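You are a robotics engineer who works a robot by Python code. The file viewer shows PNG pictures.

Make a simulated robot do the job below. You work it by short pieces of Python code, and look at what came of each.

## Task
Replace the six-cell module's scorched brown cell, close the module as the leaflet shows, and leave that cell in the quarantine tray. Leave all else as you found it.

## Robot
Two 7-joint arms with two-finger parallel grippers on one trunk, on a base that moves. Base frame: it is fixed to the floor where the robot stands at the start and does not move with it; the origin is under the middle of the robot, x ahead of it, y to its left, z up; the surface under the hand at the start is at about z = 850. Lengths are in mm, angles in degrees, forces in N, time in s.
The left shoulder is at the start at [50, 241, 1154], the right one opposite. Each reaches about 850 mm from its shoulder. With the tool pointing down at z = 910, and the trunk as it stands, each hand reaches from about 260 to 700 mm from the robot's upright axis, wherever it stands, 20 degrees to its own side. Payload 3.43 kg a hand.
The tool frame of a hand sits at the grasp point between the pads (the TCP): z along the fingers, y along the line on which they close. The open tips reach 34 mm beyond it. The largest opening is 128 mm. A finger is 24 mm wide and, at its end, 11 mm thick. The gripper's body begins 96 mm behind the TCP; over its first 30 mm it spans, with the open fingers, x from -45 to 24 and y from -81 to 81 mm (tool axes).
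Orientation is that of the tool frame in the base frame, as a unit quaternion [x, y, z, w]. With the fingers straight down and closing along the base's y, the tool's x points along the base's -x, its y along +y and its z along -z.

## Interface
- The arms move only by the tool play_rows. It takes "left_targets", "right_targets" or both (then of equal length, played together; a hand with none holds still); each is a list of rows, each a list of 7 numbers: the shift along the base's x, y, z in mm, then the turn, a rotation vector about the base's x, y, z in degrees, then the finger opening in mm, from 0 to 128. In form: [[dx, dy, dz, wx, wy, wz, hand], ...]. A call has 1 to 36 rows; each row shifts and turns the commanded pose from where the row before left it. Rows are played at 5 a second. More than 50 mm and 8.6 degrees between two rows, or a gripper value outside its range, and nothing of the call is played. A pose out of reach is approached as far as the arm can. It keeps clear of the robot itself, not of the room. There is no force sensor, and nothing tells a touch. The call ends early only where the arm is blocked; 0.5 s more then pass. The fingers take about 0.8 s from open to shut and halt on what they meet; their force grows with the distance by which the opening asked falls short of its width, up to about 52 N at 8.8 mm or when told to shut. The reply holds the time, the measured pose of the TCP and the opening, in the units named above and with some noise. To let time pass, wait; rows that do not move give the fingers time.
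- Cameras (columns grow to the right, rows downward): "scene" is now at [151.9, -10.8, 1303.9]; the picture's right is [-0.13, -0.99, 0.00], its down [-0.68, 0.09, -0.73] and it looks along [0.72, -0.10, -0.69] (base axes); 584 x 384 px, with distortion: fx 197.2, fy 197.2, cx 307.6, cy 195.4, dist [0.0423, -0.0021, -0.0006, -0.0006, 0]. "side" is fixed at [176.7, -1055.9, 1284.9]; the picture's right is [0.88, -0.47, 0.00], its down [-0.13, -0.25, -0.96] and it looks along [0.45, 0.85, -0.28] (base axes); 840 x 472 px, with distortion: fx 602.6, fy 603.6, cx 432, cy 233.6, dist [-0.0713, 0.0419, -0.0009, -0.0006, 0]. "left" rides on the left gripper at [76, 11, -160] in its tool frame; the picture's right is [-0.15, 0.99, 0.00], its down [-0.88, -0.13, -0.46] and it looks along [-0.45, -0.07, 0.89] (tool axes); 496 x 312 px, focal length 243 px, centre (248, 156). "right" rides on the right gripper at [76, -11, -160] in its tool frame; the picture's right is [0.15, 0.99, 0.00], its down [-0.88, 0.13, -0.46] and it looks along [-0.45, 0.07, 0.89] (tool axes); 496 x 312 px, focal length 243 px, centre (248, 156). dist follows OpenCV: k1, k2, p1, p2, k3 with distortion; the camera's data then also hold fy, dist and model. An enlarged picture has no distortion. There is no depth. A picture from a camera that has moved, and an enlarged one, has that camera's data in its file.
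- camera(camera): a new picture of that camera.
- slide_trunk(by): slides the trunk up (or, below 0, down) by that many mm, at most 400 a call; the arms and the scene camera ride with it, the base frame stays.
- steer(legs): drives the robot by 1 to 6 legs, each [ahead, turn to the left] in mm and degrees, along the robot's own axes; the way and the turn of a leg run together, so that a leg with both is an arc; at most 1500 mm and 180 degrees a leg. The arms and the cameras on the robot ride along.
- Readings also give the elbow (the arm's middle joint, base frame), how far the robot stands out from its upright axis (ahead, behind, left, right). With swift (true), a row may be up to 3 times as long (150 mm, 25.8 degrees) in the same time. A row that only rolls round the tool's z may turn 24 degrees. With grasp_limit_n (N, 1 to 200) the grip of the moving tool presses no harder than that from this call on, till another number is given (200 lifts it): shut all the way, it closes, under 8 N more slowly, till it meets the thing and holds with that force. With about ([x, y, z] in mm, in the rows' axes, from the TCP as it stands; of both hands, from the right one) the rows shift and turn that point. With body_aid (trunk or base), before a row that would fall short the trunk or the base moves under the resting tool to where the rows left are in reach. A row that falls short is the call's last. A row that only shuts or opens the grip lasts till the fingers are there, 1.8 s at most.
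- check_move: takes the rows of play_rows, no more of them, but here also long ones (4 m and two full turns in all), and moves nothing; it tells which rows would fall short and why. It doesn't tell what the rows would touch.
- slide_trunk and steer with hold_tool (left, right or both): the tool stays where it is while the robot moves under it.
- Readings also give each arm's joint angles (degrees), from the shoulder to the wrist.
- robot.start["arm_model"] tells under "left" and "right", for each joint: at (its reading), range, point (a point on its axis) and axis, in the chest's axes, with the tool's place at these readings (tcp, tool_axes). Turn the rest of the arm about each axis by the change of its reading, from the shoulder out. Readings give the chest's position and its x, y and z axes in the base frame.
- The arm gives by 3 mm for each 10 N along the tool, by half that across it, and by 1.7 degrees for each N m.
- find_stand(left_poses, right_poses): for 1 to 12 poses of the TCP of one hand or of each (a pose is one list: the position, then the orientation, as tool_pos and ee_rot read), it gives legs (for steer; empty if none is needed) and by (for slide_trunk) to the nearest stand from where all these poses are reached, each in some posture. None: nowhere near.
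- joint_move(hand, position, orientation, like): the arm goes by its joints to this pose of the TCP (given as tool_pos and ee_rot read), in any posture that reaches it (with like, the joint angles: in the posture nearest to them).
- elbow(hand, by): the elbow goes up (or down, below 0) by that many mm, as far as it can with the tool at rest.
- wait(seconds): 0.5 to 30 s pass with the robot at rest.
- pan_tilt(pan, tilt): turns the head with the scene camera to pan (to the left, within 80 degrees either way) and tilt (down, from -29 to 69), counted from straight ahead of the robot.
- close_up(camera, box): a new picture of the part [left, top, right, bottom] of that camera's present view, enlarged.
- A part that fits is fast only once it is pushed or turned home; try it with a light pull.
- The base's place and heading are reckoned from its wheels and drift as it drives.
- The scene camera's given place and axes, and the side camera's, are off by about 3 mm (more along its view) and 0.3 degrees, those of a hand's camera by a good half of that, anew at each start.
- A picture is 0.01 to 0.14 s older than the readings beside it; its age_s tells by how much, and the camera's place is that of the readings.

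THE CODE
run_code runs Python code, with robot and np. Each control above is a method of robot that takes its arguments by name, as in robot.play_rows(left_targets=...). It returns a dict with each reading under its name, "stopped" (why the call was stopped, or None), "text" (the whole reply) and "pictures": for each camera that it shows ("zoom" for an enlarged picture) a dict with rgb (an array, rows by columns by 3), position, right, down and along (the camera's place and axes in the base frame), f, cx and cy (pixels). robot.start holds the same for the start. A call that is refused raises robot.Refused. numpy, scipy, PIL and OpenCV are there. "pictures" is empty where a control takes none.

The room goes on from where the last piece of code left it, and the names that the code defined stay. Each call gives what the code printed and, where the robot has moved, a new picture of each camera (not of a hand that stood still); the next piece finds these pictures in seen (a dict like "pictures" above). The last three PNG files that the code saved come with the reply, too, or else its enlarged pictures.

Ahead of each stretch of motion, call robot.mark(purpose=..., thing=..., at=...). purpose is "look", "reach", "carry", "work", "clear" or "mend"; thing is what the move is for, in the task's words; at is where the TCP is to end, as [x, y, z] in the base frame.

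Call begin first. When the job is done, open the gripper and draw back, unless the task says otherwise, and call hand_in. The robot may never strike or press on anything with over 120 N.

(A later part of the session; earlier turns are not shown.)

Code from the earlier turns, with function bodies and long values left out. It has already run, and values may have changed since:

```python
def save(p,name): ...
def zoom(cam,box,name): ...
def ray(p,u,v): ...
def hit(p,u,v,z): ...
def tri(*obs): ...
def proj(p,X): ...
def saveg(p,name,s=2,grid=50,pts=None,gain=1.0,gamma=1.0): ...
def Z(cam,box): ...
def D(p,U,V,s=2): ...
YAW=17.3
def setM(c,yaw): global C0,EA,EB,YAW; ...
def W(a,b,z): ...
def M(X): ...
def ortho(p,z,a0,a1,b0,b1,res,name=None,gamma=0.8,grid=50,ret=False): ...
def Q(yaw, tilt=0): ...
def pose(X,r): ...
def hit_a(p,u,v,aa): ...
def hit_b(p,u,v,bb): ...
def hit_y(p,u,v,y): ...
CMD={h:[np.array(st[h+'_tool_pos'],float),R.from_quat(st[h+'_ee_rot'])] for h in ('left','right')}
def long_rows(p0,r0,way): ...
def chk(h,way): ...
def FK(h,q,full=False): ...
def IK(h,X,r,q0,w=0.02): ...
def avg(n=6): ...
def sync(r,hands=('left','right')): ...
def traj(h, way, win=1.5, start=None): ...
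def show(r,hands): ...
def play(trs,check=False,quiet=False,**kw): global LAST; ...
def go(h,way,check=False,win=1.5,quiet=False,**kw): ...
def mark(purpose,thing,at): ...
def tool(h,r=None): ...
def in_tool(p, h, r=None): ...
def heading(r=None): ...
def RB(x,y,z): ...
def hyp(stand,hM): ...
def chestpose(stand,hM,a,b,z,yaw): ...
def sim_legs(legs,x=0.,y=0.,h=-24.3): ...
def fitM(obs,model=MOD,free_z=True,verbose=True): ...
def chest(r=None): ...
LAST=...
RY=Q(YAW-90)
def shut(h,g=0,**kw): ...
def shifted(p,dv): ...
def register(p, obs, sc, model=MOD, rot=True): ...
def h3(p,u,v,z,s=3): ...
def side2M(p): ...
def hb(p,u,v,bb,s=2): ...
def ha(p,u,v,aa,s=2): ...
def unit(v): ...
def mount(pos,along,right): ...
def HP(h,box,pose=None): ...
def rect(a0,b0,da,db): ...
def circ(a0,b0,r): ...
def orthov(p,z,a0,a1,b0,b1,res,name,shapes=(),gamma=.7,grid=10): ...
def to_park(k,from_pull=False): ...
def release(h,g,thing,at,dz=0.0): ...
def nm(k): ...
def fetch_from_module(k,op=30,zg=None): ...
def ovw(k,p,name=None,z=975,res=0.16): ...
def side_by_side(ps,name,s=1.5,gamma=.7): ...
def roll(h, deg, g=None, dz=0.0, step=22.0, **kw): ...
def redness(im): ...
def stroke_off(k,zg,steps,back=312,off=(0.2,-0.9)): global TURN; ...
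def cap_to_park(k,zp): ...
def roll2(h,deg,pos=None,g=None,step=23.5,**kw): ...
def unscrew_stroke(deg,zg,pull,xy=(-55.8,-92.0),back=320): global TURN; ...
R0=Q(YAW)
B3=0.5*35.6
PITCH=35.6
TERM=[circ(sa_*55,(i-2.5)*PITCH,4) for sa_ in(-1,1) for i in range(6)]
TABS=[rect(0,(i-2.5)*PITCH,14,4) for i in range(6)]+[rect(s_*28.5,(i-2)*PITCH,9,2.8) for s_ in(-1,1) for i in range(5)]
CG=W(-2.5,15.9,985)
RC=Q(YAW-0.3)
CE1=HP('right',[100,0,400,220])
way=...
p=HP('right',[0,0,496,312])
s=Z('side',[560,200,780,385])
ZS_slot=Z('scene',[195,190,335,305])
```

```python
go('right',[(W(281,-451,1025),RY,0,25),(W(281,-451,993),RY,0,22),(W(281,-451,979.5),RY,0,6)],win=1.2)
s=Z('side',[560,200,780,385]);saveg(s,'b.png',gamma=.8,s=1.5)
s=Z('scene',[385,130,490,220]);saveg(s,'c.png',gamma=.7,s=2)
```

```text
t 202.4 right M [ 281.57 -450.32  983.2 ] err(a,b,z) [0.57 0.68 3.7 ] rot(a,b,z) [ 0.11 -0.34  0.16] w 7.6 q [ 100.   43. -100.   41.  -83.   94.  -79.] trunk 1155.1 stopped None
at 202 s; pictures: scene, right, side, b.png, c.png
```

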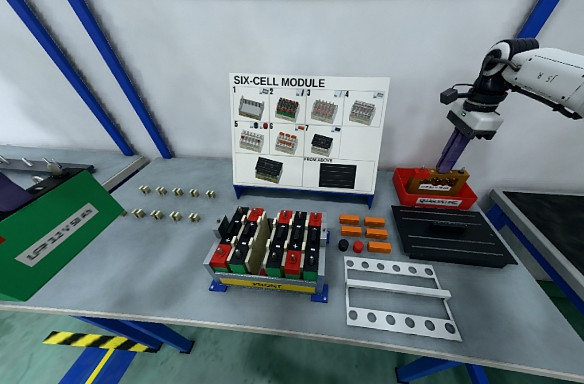

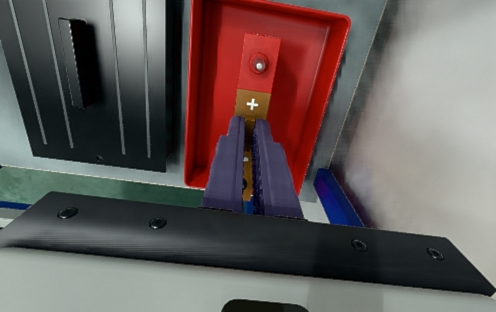

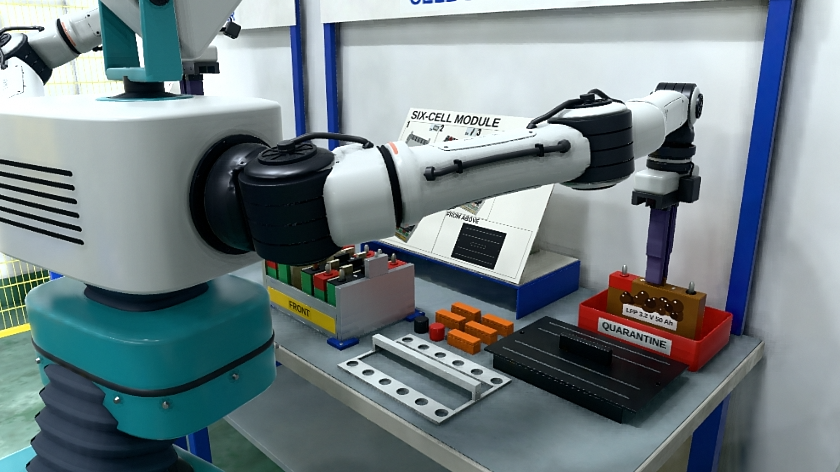

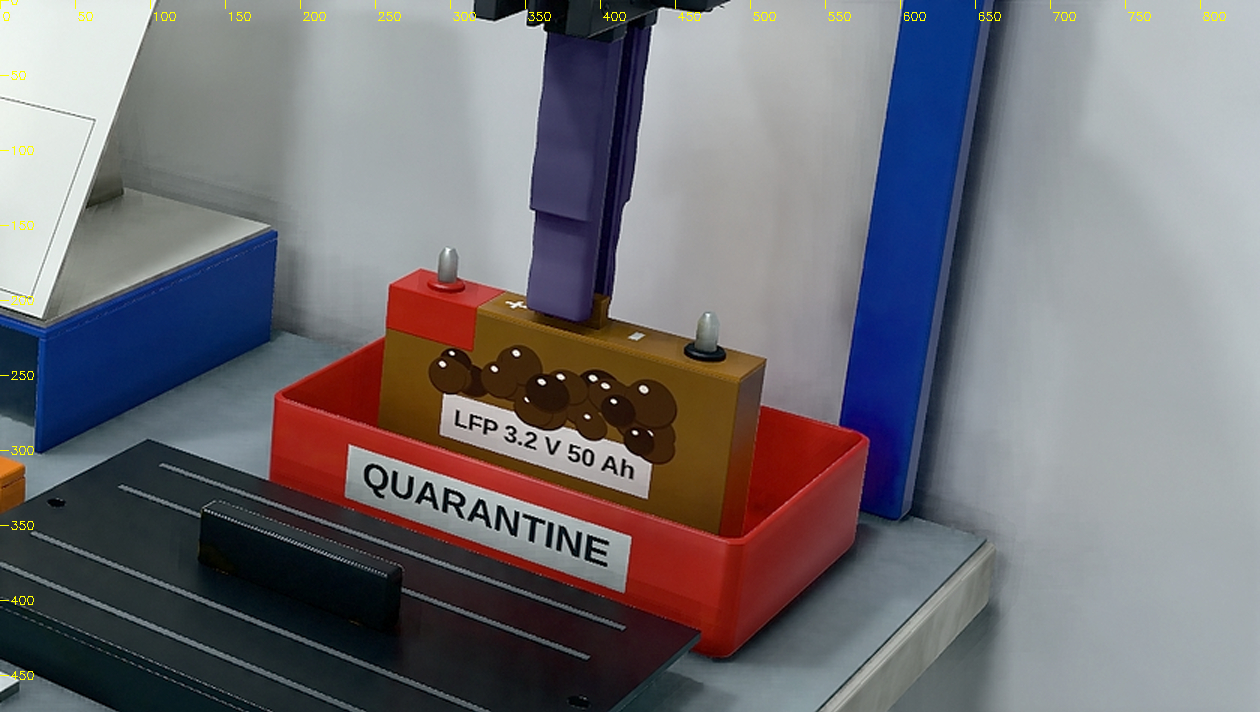

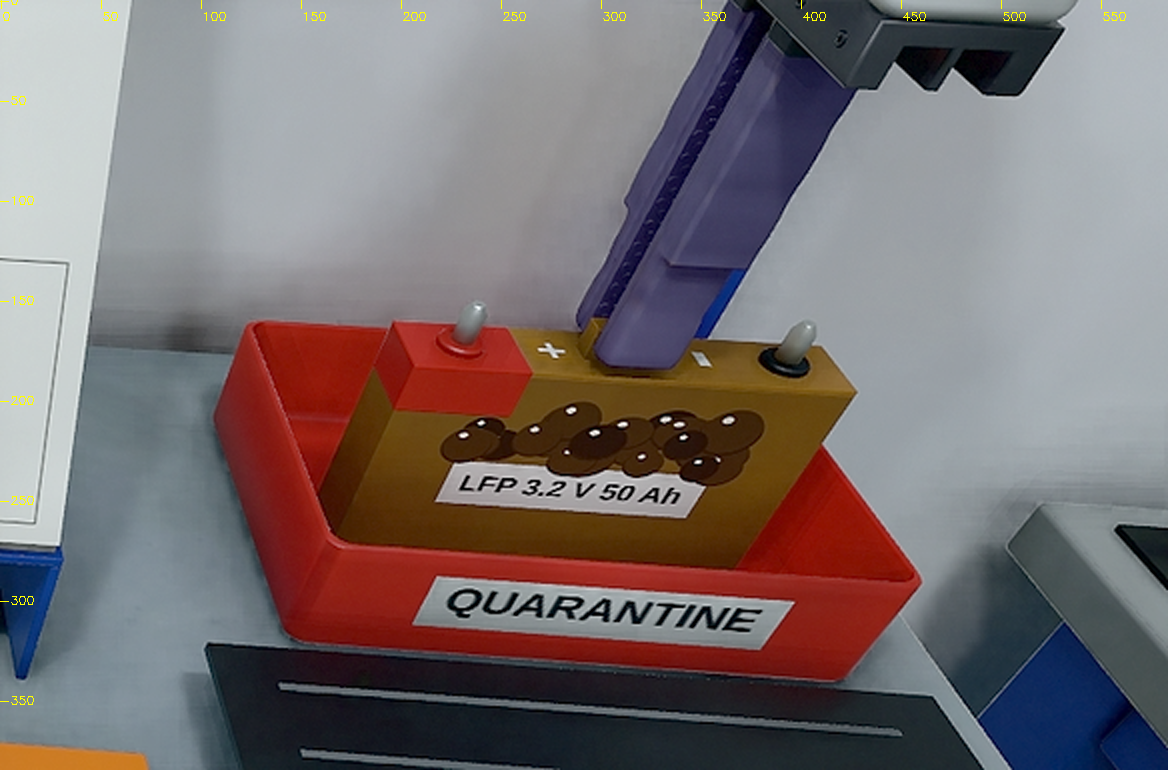

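```python
release('right',26,'scorched brown cell',W(281,-451,1025),2.5)
R180=Q(YAW+180)
tr=traj('right',[(W(281,-451,1022),RY,26,20),(W(200,-420,1040),RY,26,40),(W(-55,-270,975),RY,24,45),(W(-55,-270,935),RY,24,25)])
tl=traj('left',[(None,None,0,10,2),(W(-5,45,1138),R180,0,35),(W(-1,B3,1125),R180,0,20),(W(-1,B3,1100),R180,0,12)])
play({'left':tl,'right':tr},check=True)
mark('carry','spare cell',W(0,B3,983))
play({'left':tl,'right':tr})
p=HP('left',[100,0,400,220]);NC0=p
orthov(p,966.5,-85,85,-75,110,0.16,'a.png',TERM,gamma=.7)
saveg(p,'b.png',gamma=.6,s=3)
ZS_ins=Z('scene',[195,150,335,305]);saveg(ZS_ins,'c.png',gamma=.6,s=3)
```

```text
15 rows; every row is in reach
t 207.2 left M [  -0.69   18.08 1101.  ] err(a,b,z) [0.31 0.28 1.  ] rot(a,b,z) [-0.02 -0.11  0.2 ] w 7.4 q [ 125.   20. -101.   91.  -57.   91.   55.] trunk 1152.4 stopped None
t 207.2 right M [ -55.34 -270.51  934.  ] err(a,b,z) [-0.34 -0.51 -1.  ] rot(a,b,z) [-0.16  0.02  0.16] w 24.4 q [ 106.   60. -103.  138.  -84.   85.    0.] trunk 1152.4 stopped None
at 207 s; pictures: scene, right, left, side, a.png, b.png, c.png
```

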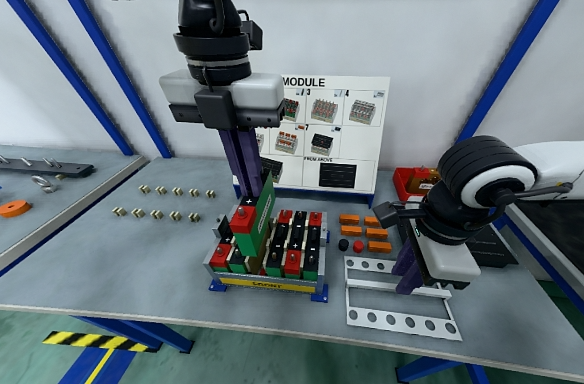

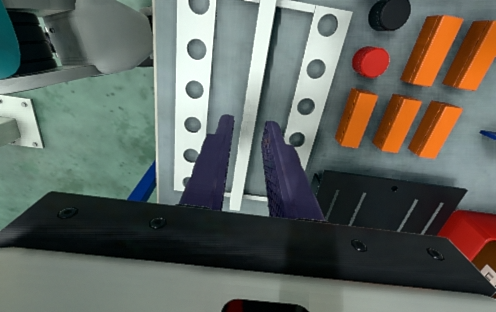

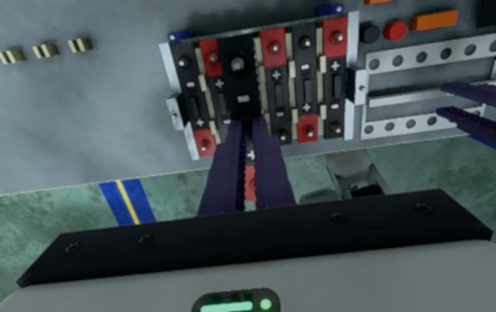

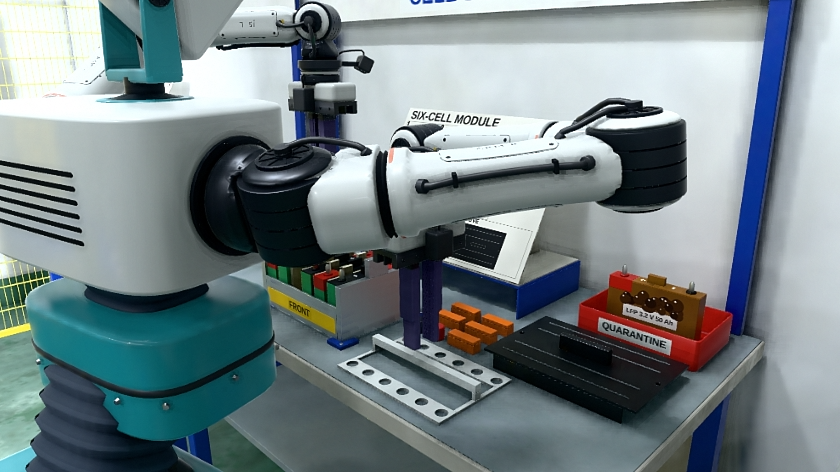

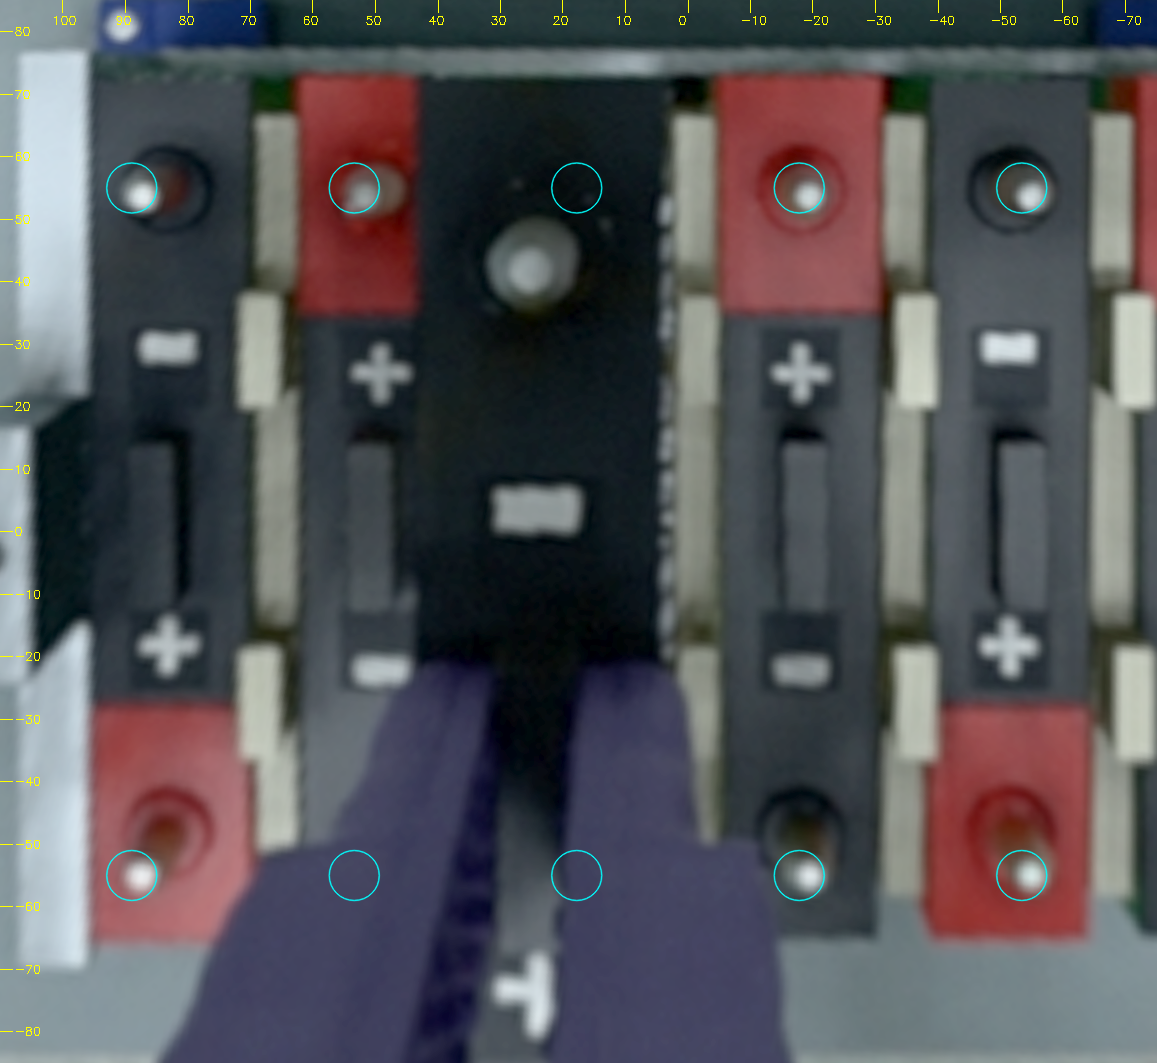

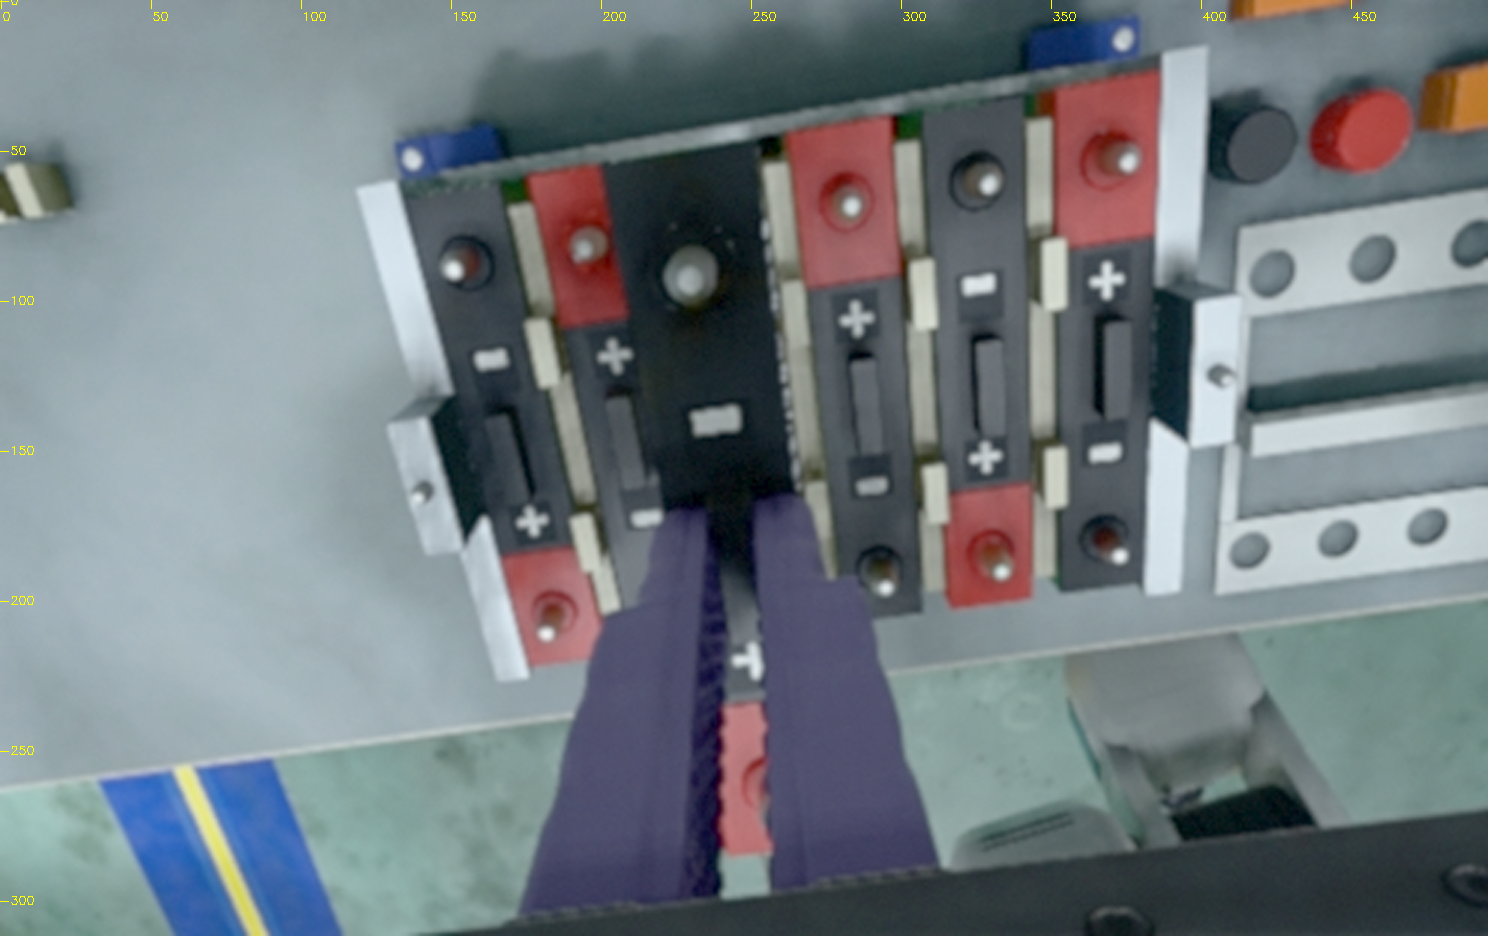

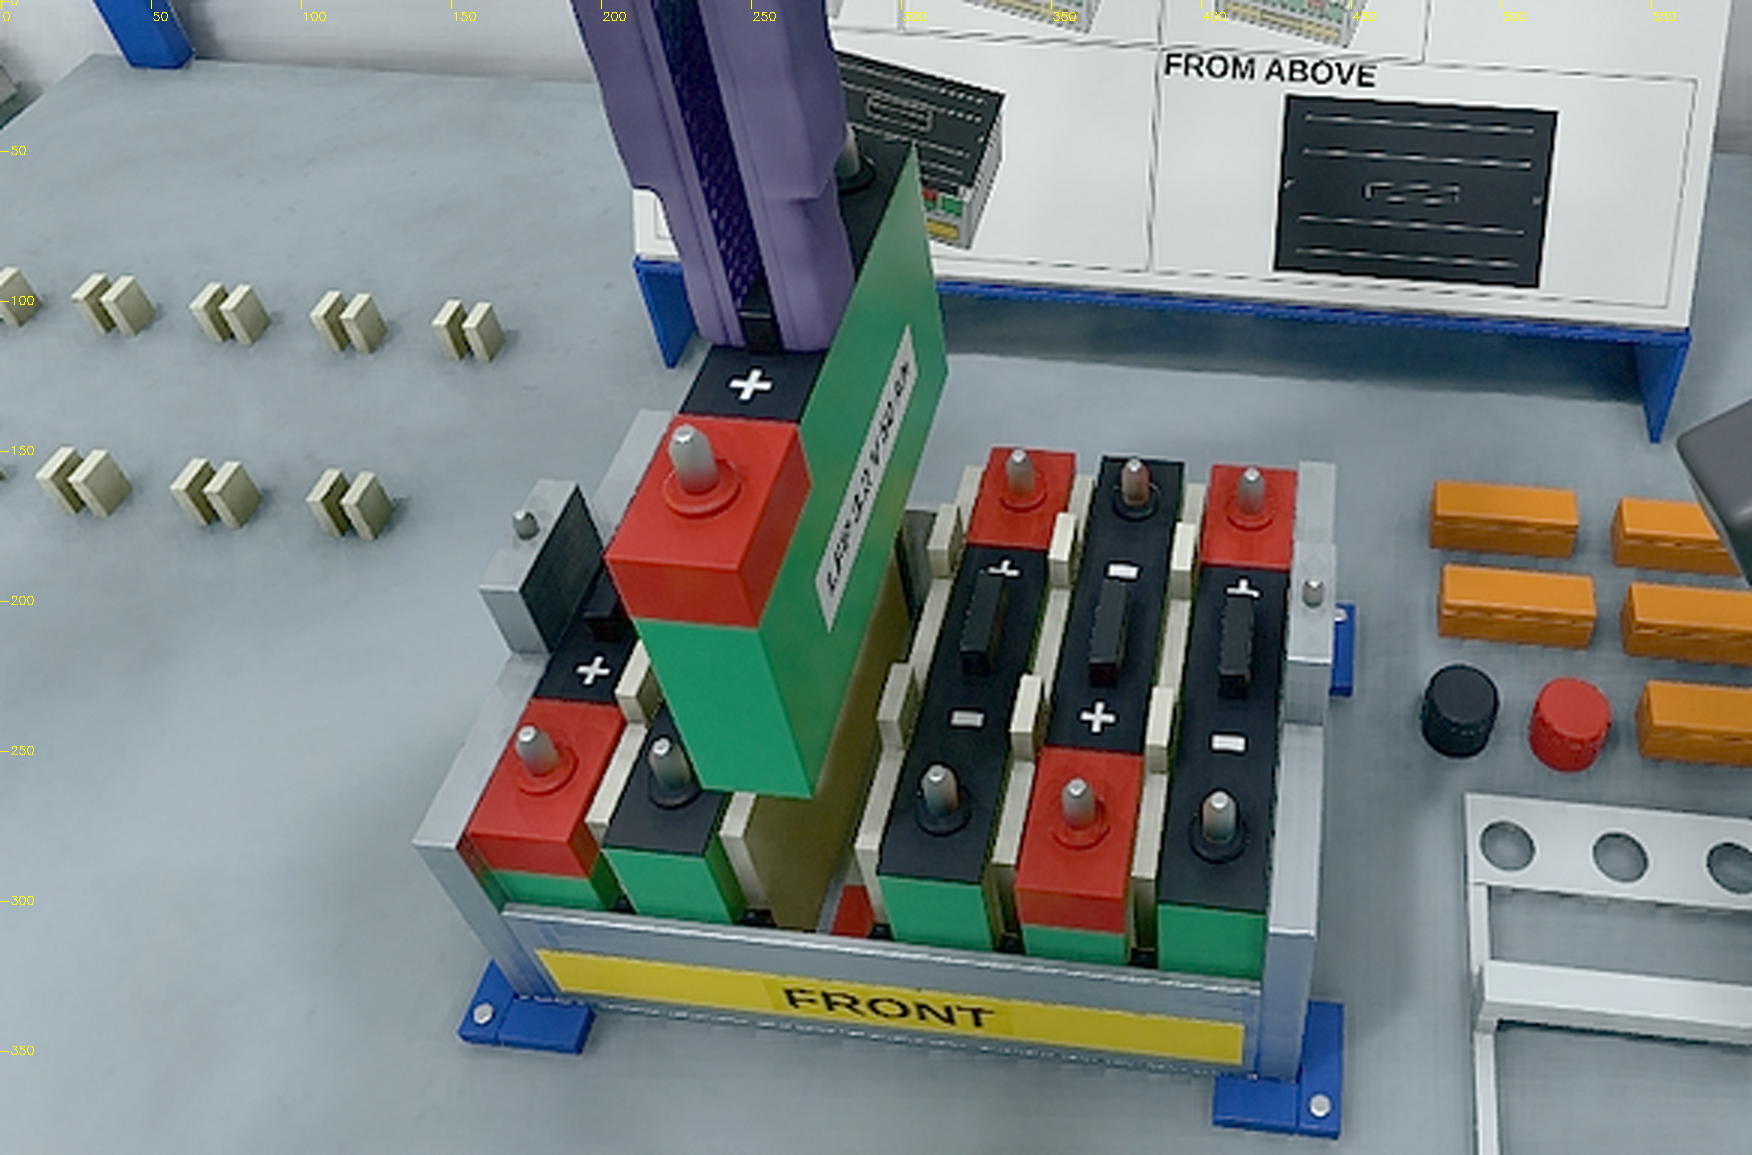

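```python
zt=1100-34.3
print('held top corners',[h3(NC0,u,v,zt)[:2] for u,v in [(601,163),(758,141)]],'red end',h3(NC0,748,855,zt)[:2],'tip',h3(NC0,689,277,zt+18)[:2],'minus',h3(NC0,716,419,zt)[:2])
q=HP('left',[185,25,315,215]);
print('again',[h3(q,u,v,zt)[:2] for u,v in [(577,67),(754,38),(745,866),(712,364)]],h3(q,683,201,zt+18)[:2])
def Tm(sa_,i): return (sa_*55.0,(2.5-i)*PITCH,966.5)
obs={Tm(-1,0):(527,734),Tm(-1,1):(662,746),Tm(-1,3):(935,773),Tm(-1,4):(1077,787),Tm(-1,5):(1219,799),Tm(1,3):(1018,456),Tm(1,4):(1134,466),Tm(1,5):(1252,475),'pinL':(523,514),'pinR':(1313,584),'scrFL':(483,1014),'scrFR':(1319,1105)}
Si=register(ZS_ins,obs,3)
for nm_,(u,v),z in [('topFL',(606,562),zt),('topFR',(738,570),zt),('topBR',(915,145),zt),('tipF',(683,434),zt+18),('botFL',(700,792),zt-88),('botFR',(812,799),zt-88),('botBR',(947,372),zt-88)]:
    print(nm_,h3(Si,u,v,z), M(hit_a(*D(Si,u,v,3),74 if 'BR' in nm_ else (-55 if 'tip' in nm_ else -74))))
print('neighbour front top corners',[h3(Si,u,v,948.5)[:2] for u,v in [(606,845),(706,853),(880,873),(983,882)]])
```

```text
held top corners [array([73.53, 30.98]), array([72.93,  4.21])] red end [-74.21  26.89] tip [55.35 18.19] minus [27.75 18.45]
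again [array([73.34, 31.18]), array([73.31,  5.02]), array([-73.92,  27.52]), array([27.39, 18.38])] [54.83 17.85]
reg [-2.28  6.31 -1.19 -0.09 -0.72  0.03] res [0.64 0.43 0.38 0.35 0.73 0.19 0.3  0.65 0.43 0.62 0.22 0.54]
topFL [ -72.71   34.62 1065.7 ] [ -74.     33.63 1067.42]
topFR [ -71.8     7.62 1065.7 ] [ -74.      6.27 1068.63]
topBR [  75.69    7.54 1065.7 ] [  74.      6.98 1066.93]
tipF [ -52.81   21.72 1083.7 ] [ -55.     20.36 1086.13]
botFL [-72.5   34.99 977.7 ] [-74.    33.84 980.46]
botFR [-71.41   7.6  977.7 ] [-74.     6.02 982.42]
botBR [ 77.65   8.52 977.7 ] [ 74.     7.3  981.32]
neighbour front top corners [array([-73.75,  65.88]), array([-73.14,  39.75]), array([-73.69,  -5.67]), array([-73.27, -31.98])]
at 207 s; pictures: 323_zoom.png
```

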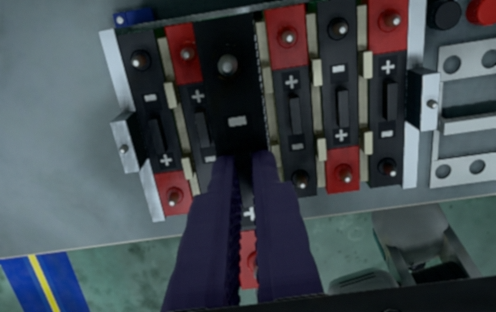

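```python
NCX=(-1.6,15.4)
go('left',[(W(*NCX,1094),R180,0,5),(W(*NCX,1066),R180,0,7)],win=1)
s=Z('scene',[215,190,305,285]);saveg(s,'c.png',gamma=.6,s=3)
p=HP('left',[100,0,400,220]);orthov(p,966.5,-85,85,-75,110,0.2,'a.png',TERM,gamma=.7)
```

```text
t 209.1 left M [  -1.96   16.58 1066.3 ] err(a,b,z) [-0.36  1.18  0.3 ] rot(a,b,z) [-0.02 -0.11  0.2 ] w 7.4 q [ 123.   20. -104.   95.  -60.   86.   57.] trunk 1154.9 stopped None
at 209 s; pictures: scene, left, side, c.png, a.png
```

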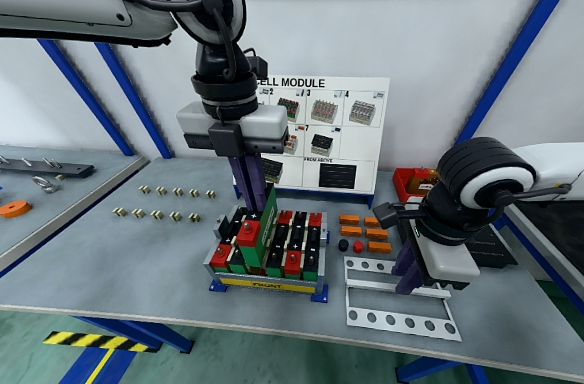

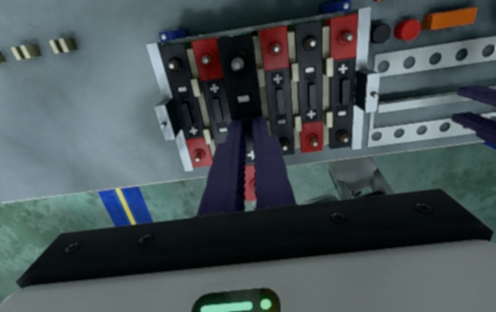

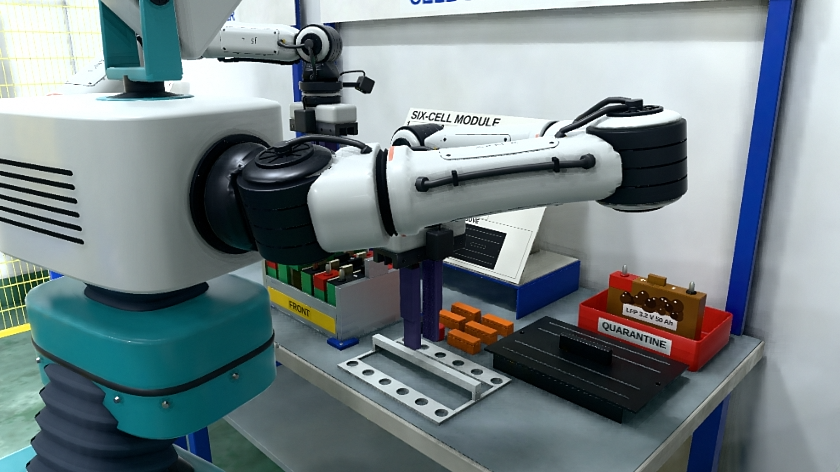

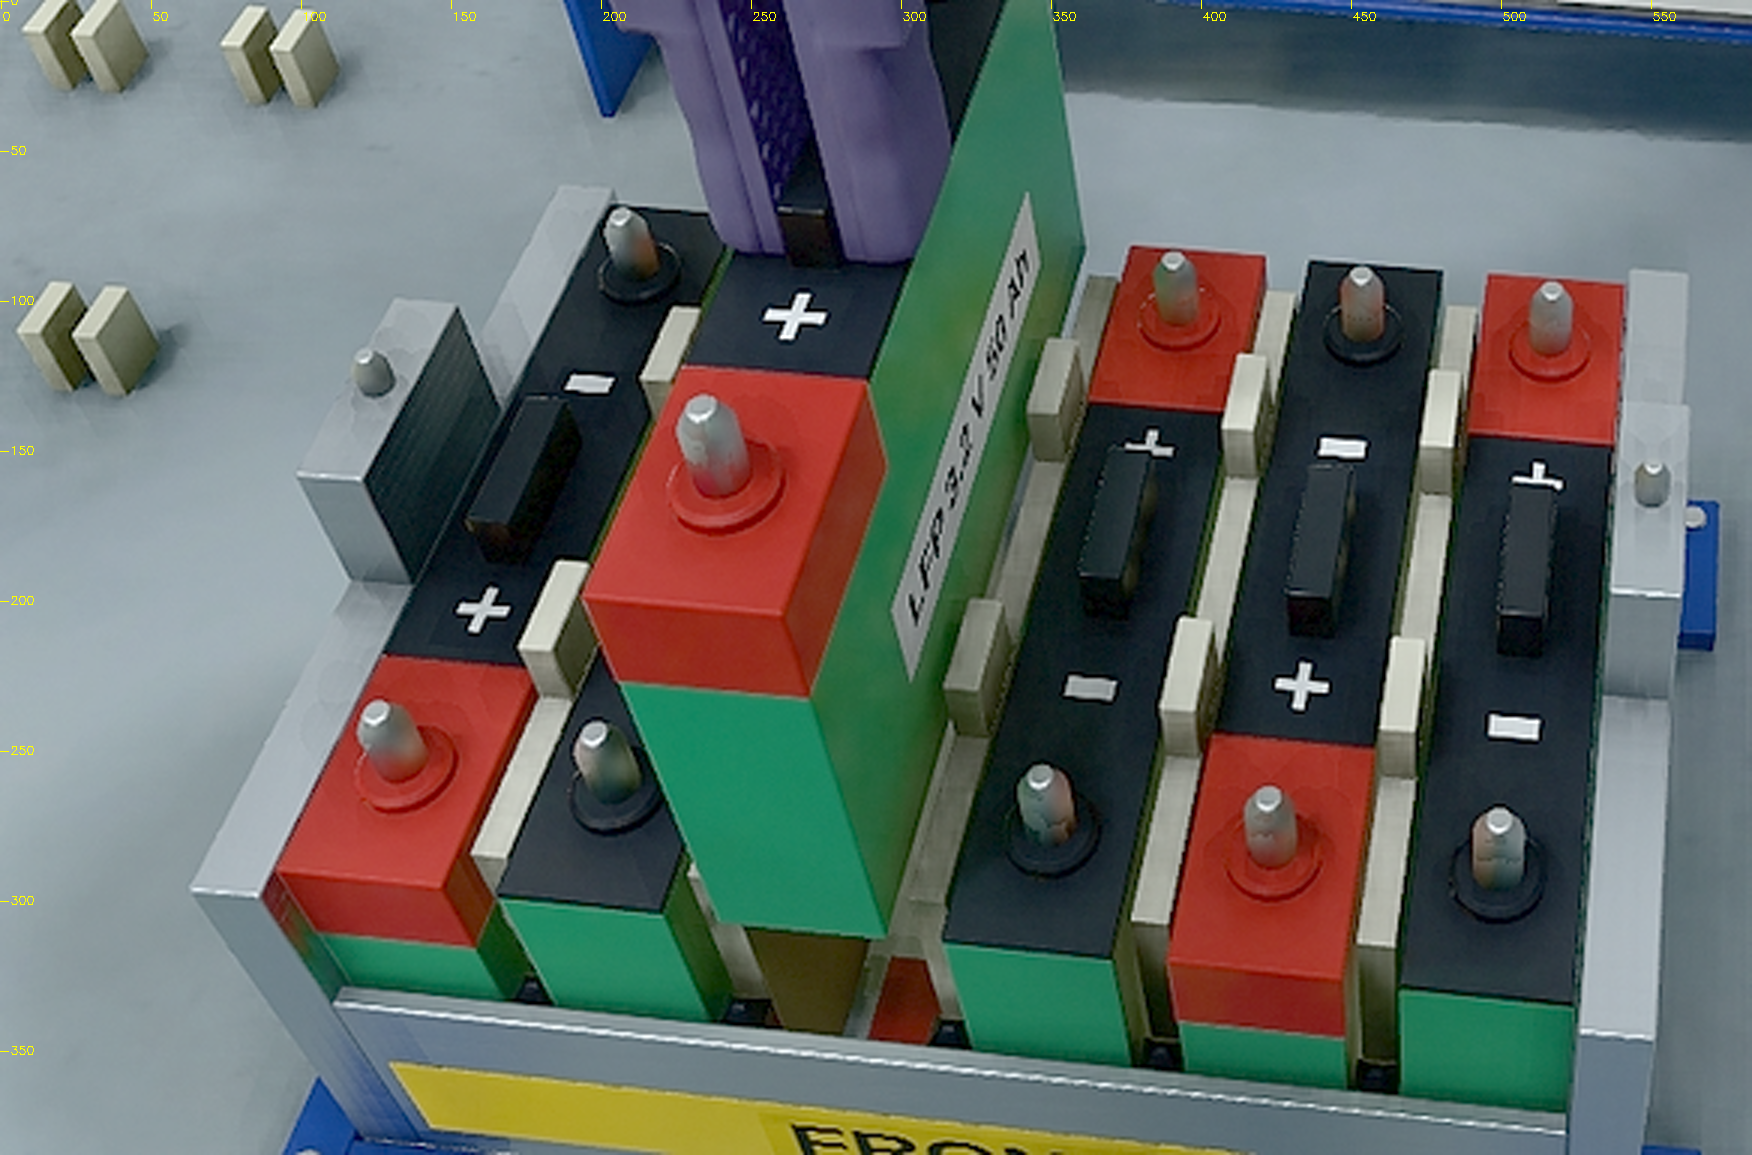

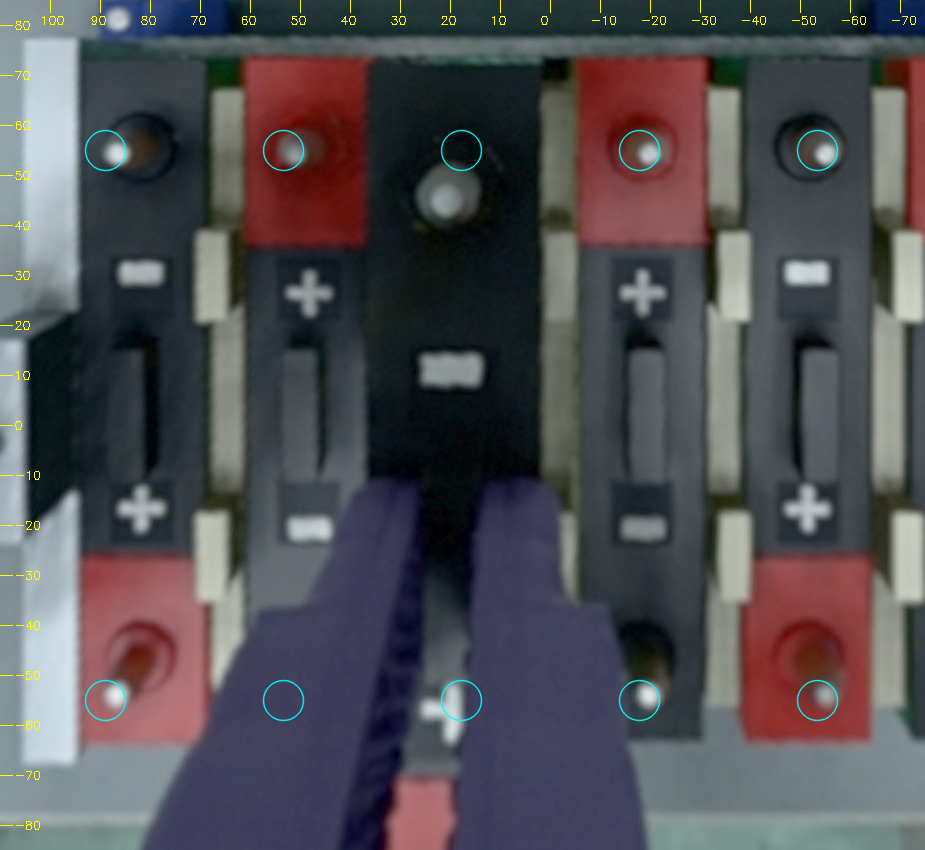

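```python
obs={Tm(-1,0):(376,711),Tm(-1,1):(594,732),Tm(-1,3):(1040,773),Tm(-1,4):(1268,796),Tm(-1,5):(1499,818),Tm(1,0):(620,215),Tm(1,3):(1173,260),Tm(1,4):(1361,274),Tm(1,5):(1552,290),'pinL':(365,356),'pinR':(1654,467)}
Sj=register(s,obs,3)
zt=1066.2-34.3
print('held top',[h3(Sj,u,v,zt)[:2] for u,v in [(582,598),(779,614)]],'tip',h3(Sj,699,406,zt+18)[:2],'red low',[h3(Sj,u,v,zt-20)[:2] for u,v in [(621,682),(808,697)]])
for dz in (86,87.5,90.5): print(dz,'held bottom',[h3(Sj,u,v,zt-dz)[:2] for u,v in [(718,922),(888,937),(1085,247)]])
print('neigh red top',[h3(Sj,u,v,948.5)[:2] for u,v in [(278,869),(440,882),(1168,962),(1346,978),(1130,245),(1265,256)]])
print('neigh red low',[h3(Sj,u,v,928.5)[:2] for u,v in [(322,934),(474,946),(1180,1021),(1346,1035)]])
```

```text
reg [-2.92  6.72 -3.63 -0.   -0.91 -0.06] res [0.3  0.29 0.49 0.34 0.43 0.64 0.22 0.14 0.47 0.52 0.63]
held top [array([-73.42,  32.53]), array([-73.09,   5.81])] tip [-54.02  19.38] red low [array([-73.18,  31.95]), array([-72.76,   5.56])]
86 held bottom [array([-73.5 ,  31.58]), array([-73.14,   4.44]), array([75.04,  5.45])]
87.5 held bottom [array([-72.76,  32.14]), array([-72.39,   4.88]), array([76.41,  5.9 ])]
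90.5 held bottom [array([-71.27,  33.25]), array([-70.9 ,   5.76]), array([79.15,  6.79])]
neigh red top [array([-73.43, 102.58]), array([-72.87,  76.27]), array([-73.88, -40.2 ]), array([-73.56, -67.76]), array([74.17, -4.13]), array([ 74.12, -31.41])]
neigh red low [array([-73.74, 101.65]), array([-73.13,  76.16]), array([-73.49, -40.57]), array([-72.99, -67.21])]
at 209 s; pictures: none, as the robot has not moved
```

```python
NCX=(-1.3,15.2)
go('left',[(W(*NCX,1042),R180,0,10),(W(*NCX,1026),R180,0,6)],win=1)
ez=LAST['left_tool_pos'][2]-CMD['left'][0][2]
if ez<2.2:
    go('left',[(W(*NCX,992),R180,0,12),(W(*NCX,981),R180,0,5)],win=1)
s=Z('scene',[215,190,305,285]);saveg(s,'c.png',gamma=.6,s=3)
```

```text
t 210.8 left M [  -1.1   18.1 1027.6] err(a,b,z) [0.2 2.9 1.6] rot(a,b,z) [-0.02 -0.11  0.2 ] w 7.4 q [ 120.   20. -106.   98.  -63.   82.   58.] trunk 1155.0 stopped None
t 213.1 left M [  1.16  16.91 981.7 ] err(a,b,z) [2.46 1.71 0.7 ] rot(a,b,z) [-0.06  0.36  0.09] w 7.4 q [ 115.   20. -109.  100.  -67.   78.   60.] trunk 1155.0 stopped None
at 213 s; pictures: scene, left, side, c.png
```

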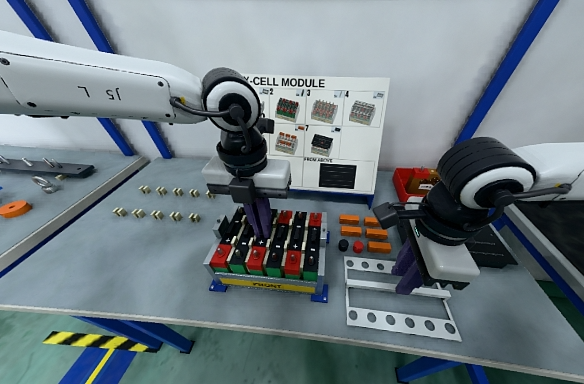

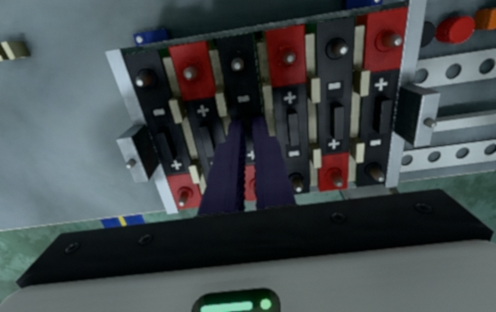

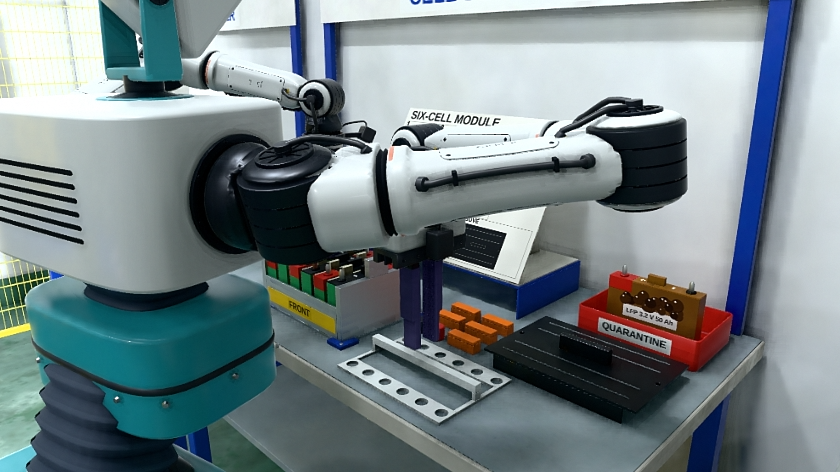

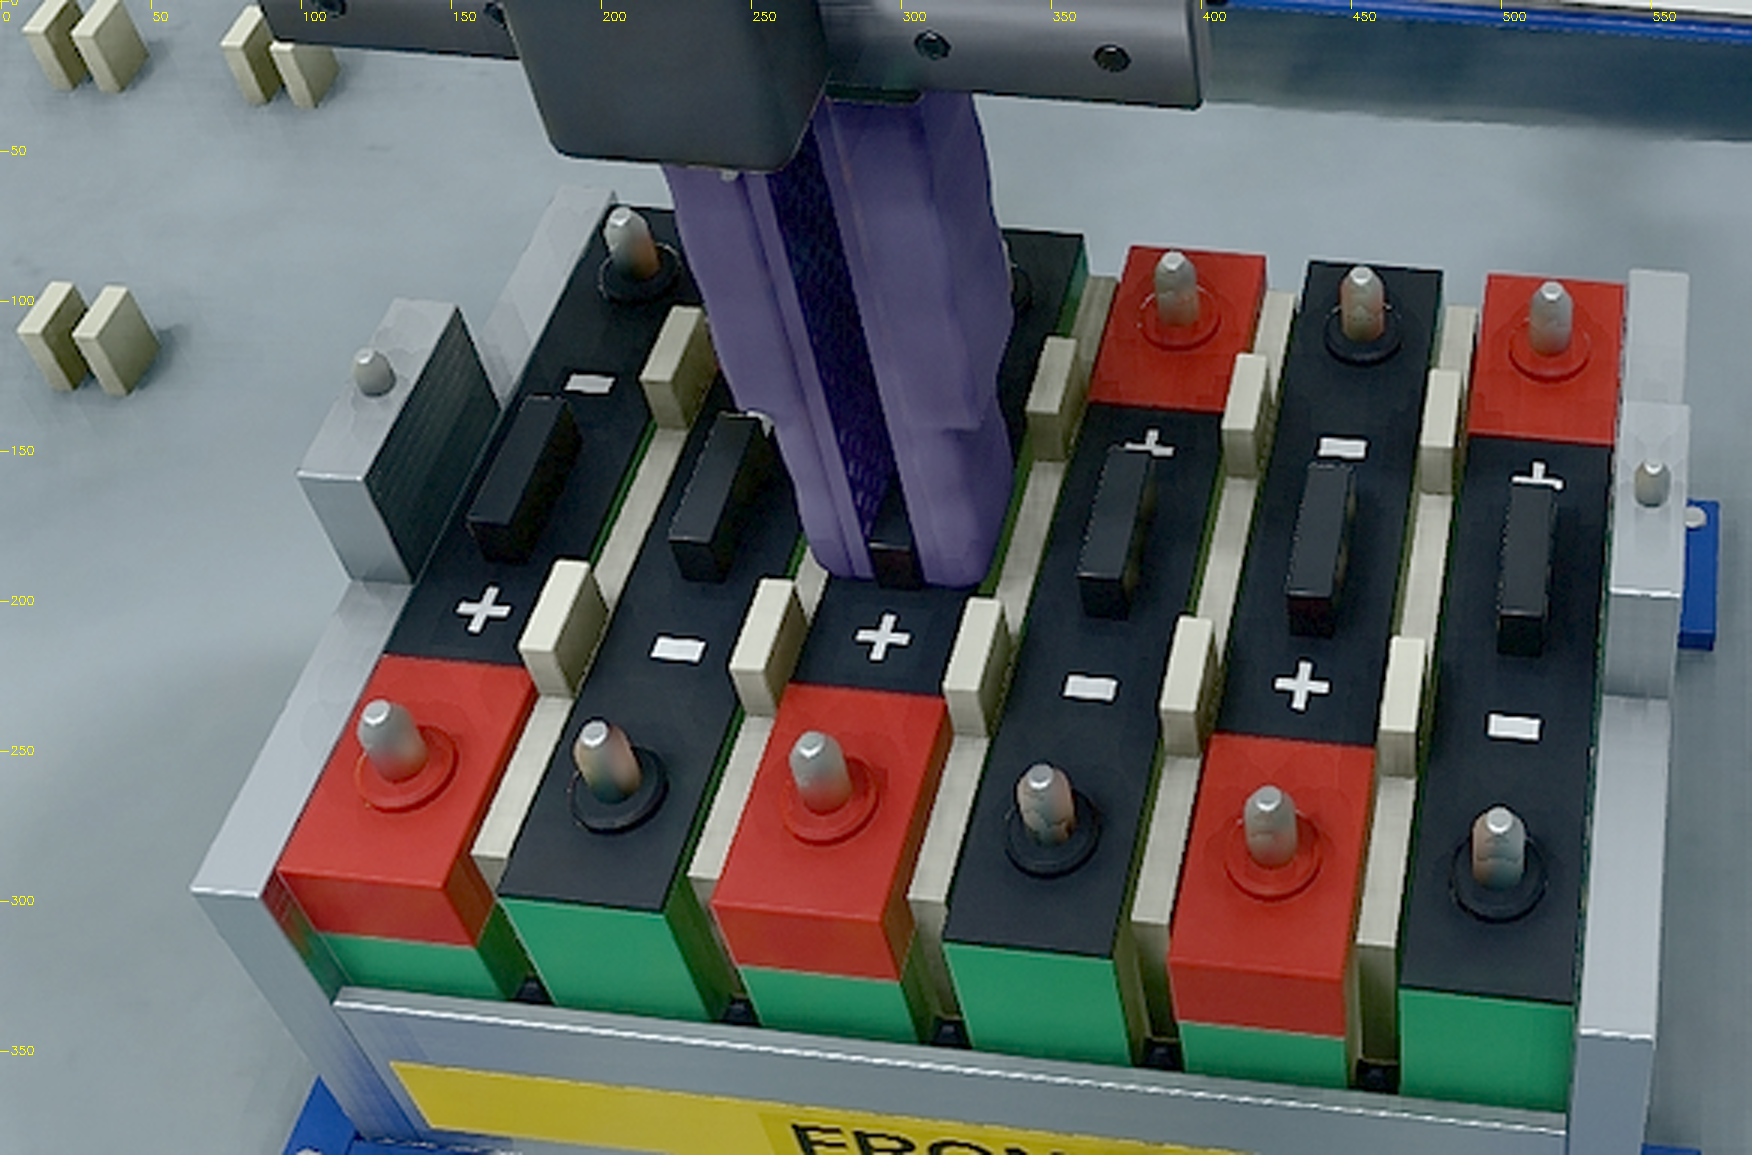

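```python
mark('work','spare cell',W(0,B3,980))
go('left',[(W(-0.5,15.8,973.5),R180,0,3.5)],win=0.5)
s1=Z('scene',[225,235,285,280]);saveg(s1,'c.png',gamma=.6,s=2.5)
```

```text
t 213.9 left M [  0.11  16.91 979.6 ] err(a,b,z) [0.61 1.11 6.1 ] rot(a,b,z) [ 0.    0.   -0.02] w 7.4 q [ 115.   20. -109.  100.  -68.   77.   60.] trunk 1153.8 stopped None
at 214 s; pictures: scene, side, c.png
```

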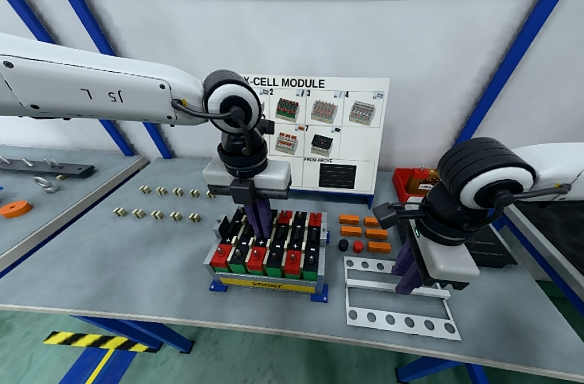

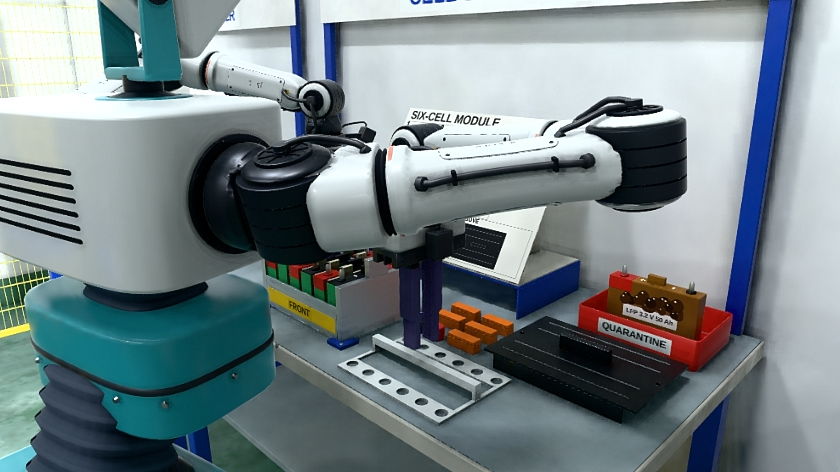

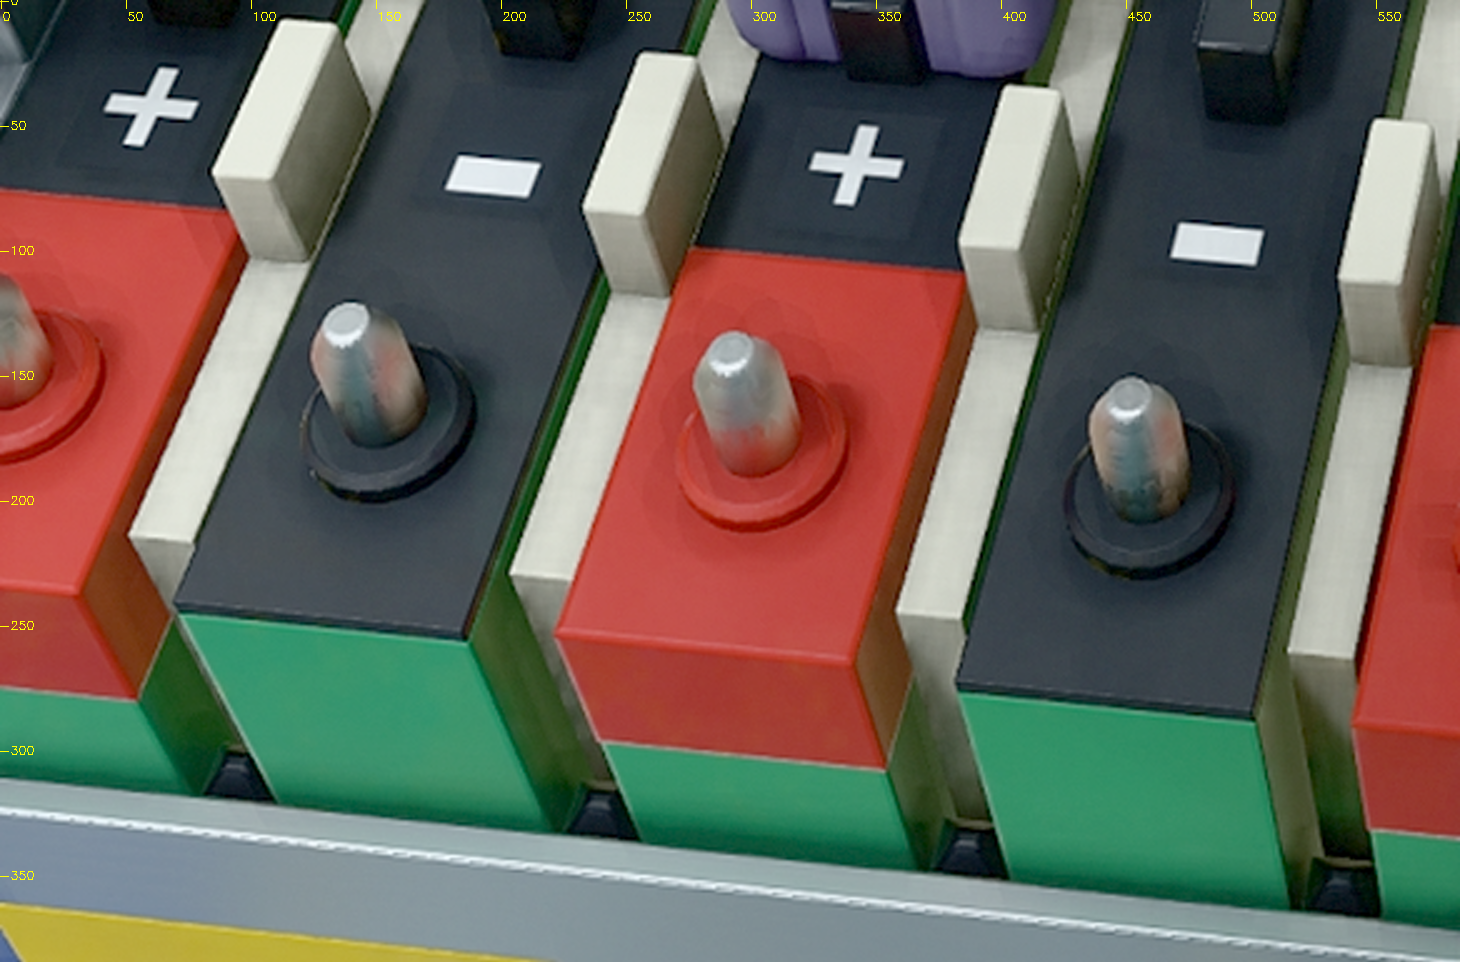

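```python
p=HP('left',[150,0,350,125],pose=(W(-0.5,15.8,979.6),R180));saveg(p,'a.png',gamma=.55,s=3)
orthov(p,966.5,10,85,-45,80,0.08,'b.png',TERM,gamma=.55)
sd_=Z('side',[262,235,385,310]);saveg(sd_,'c.png',gamma=.6,s=2)
```

```text
at 214 s; pictures: a.png, b.png, c.png
```

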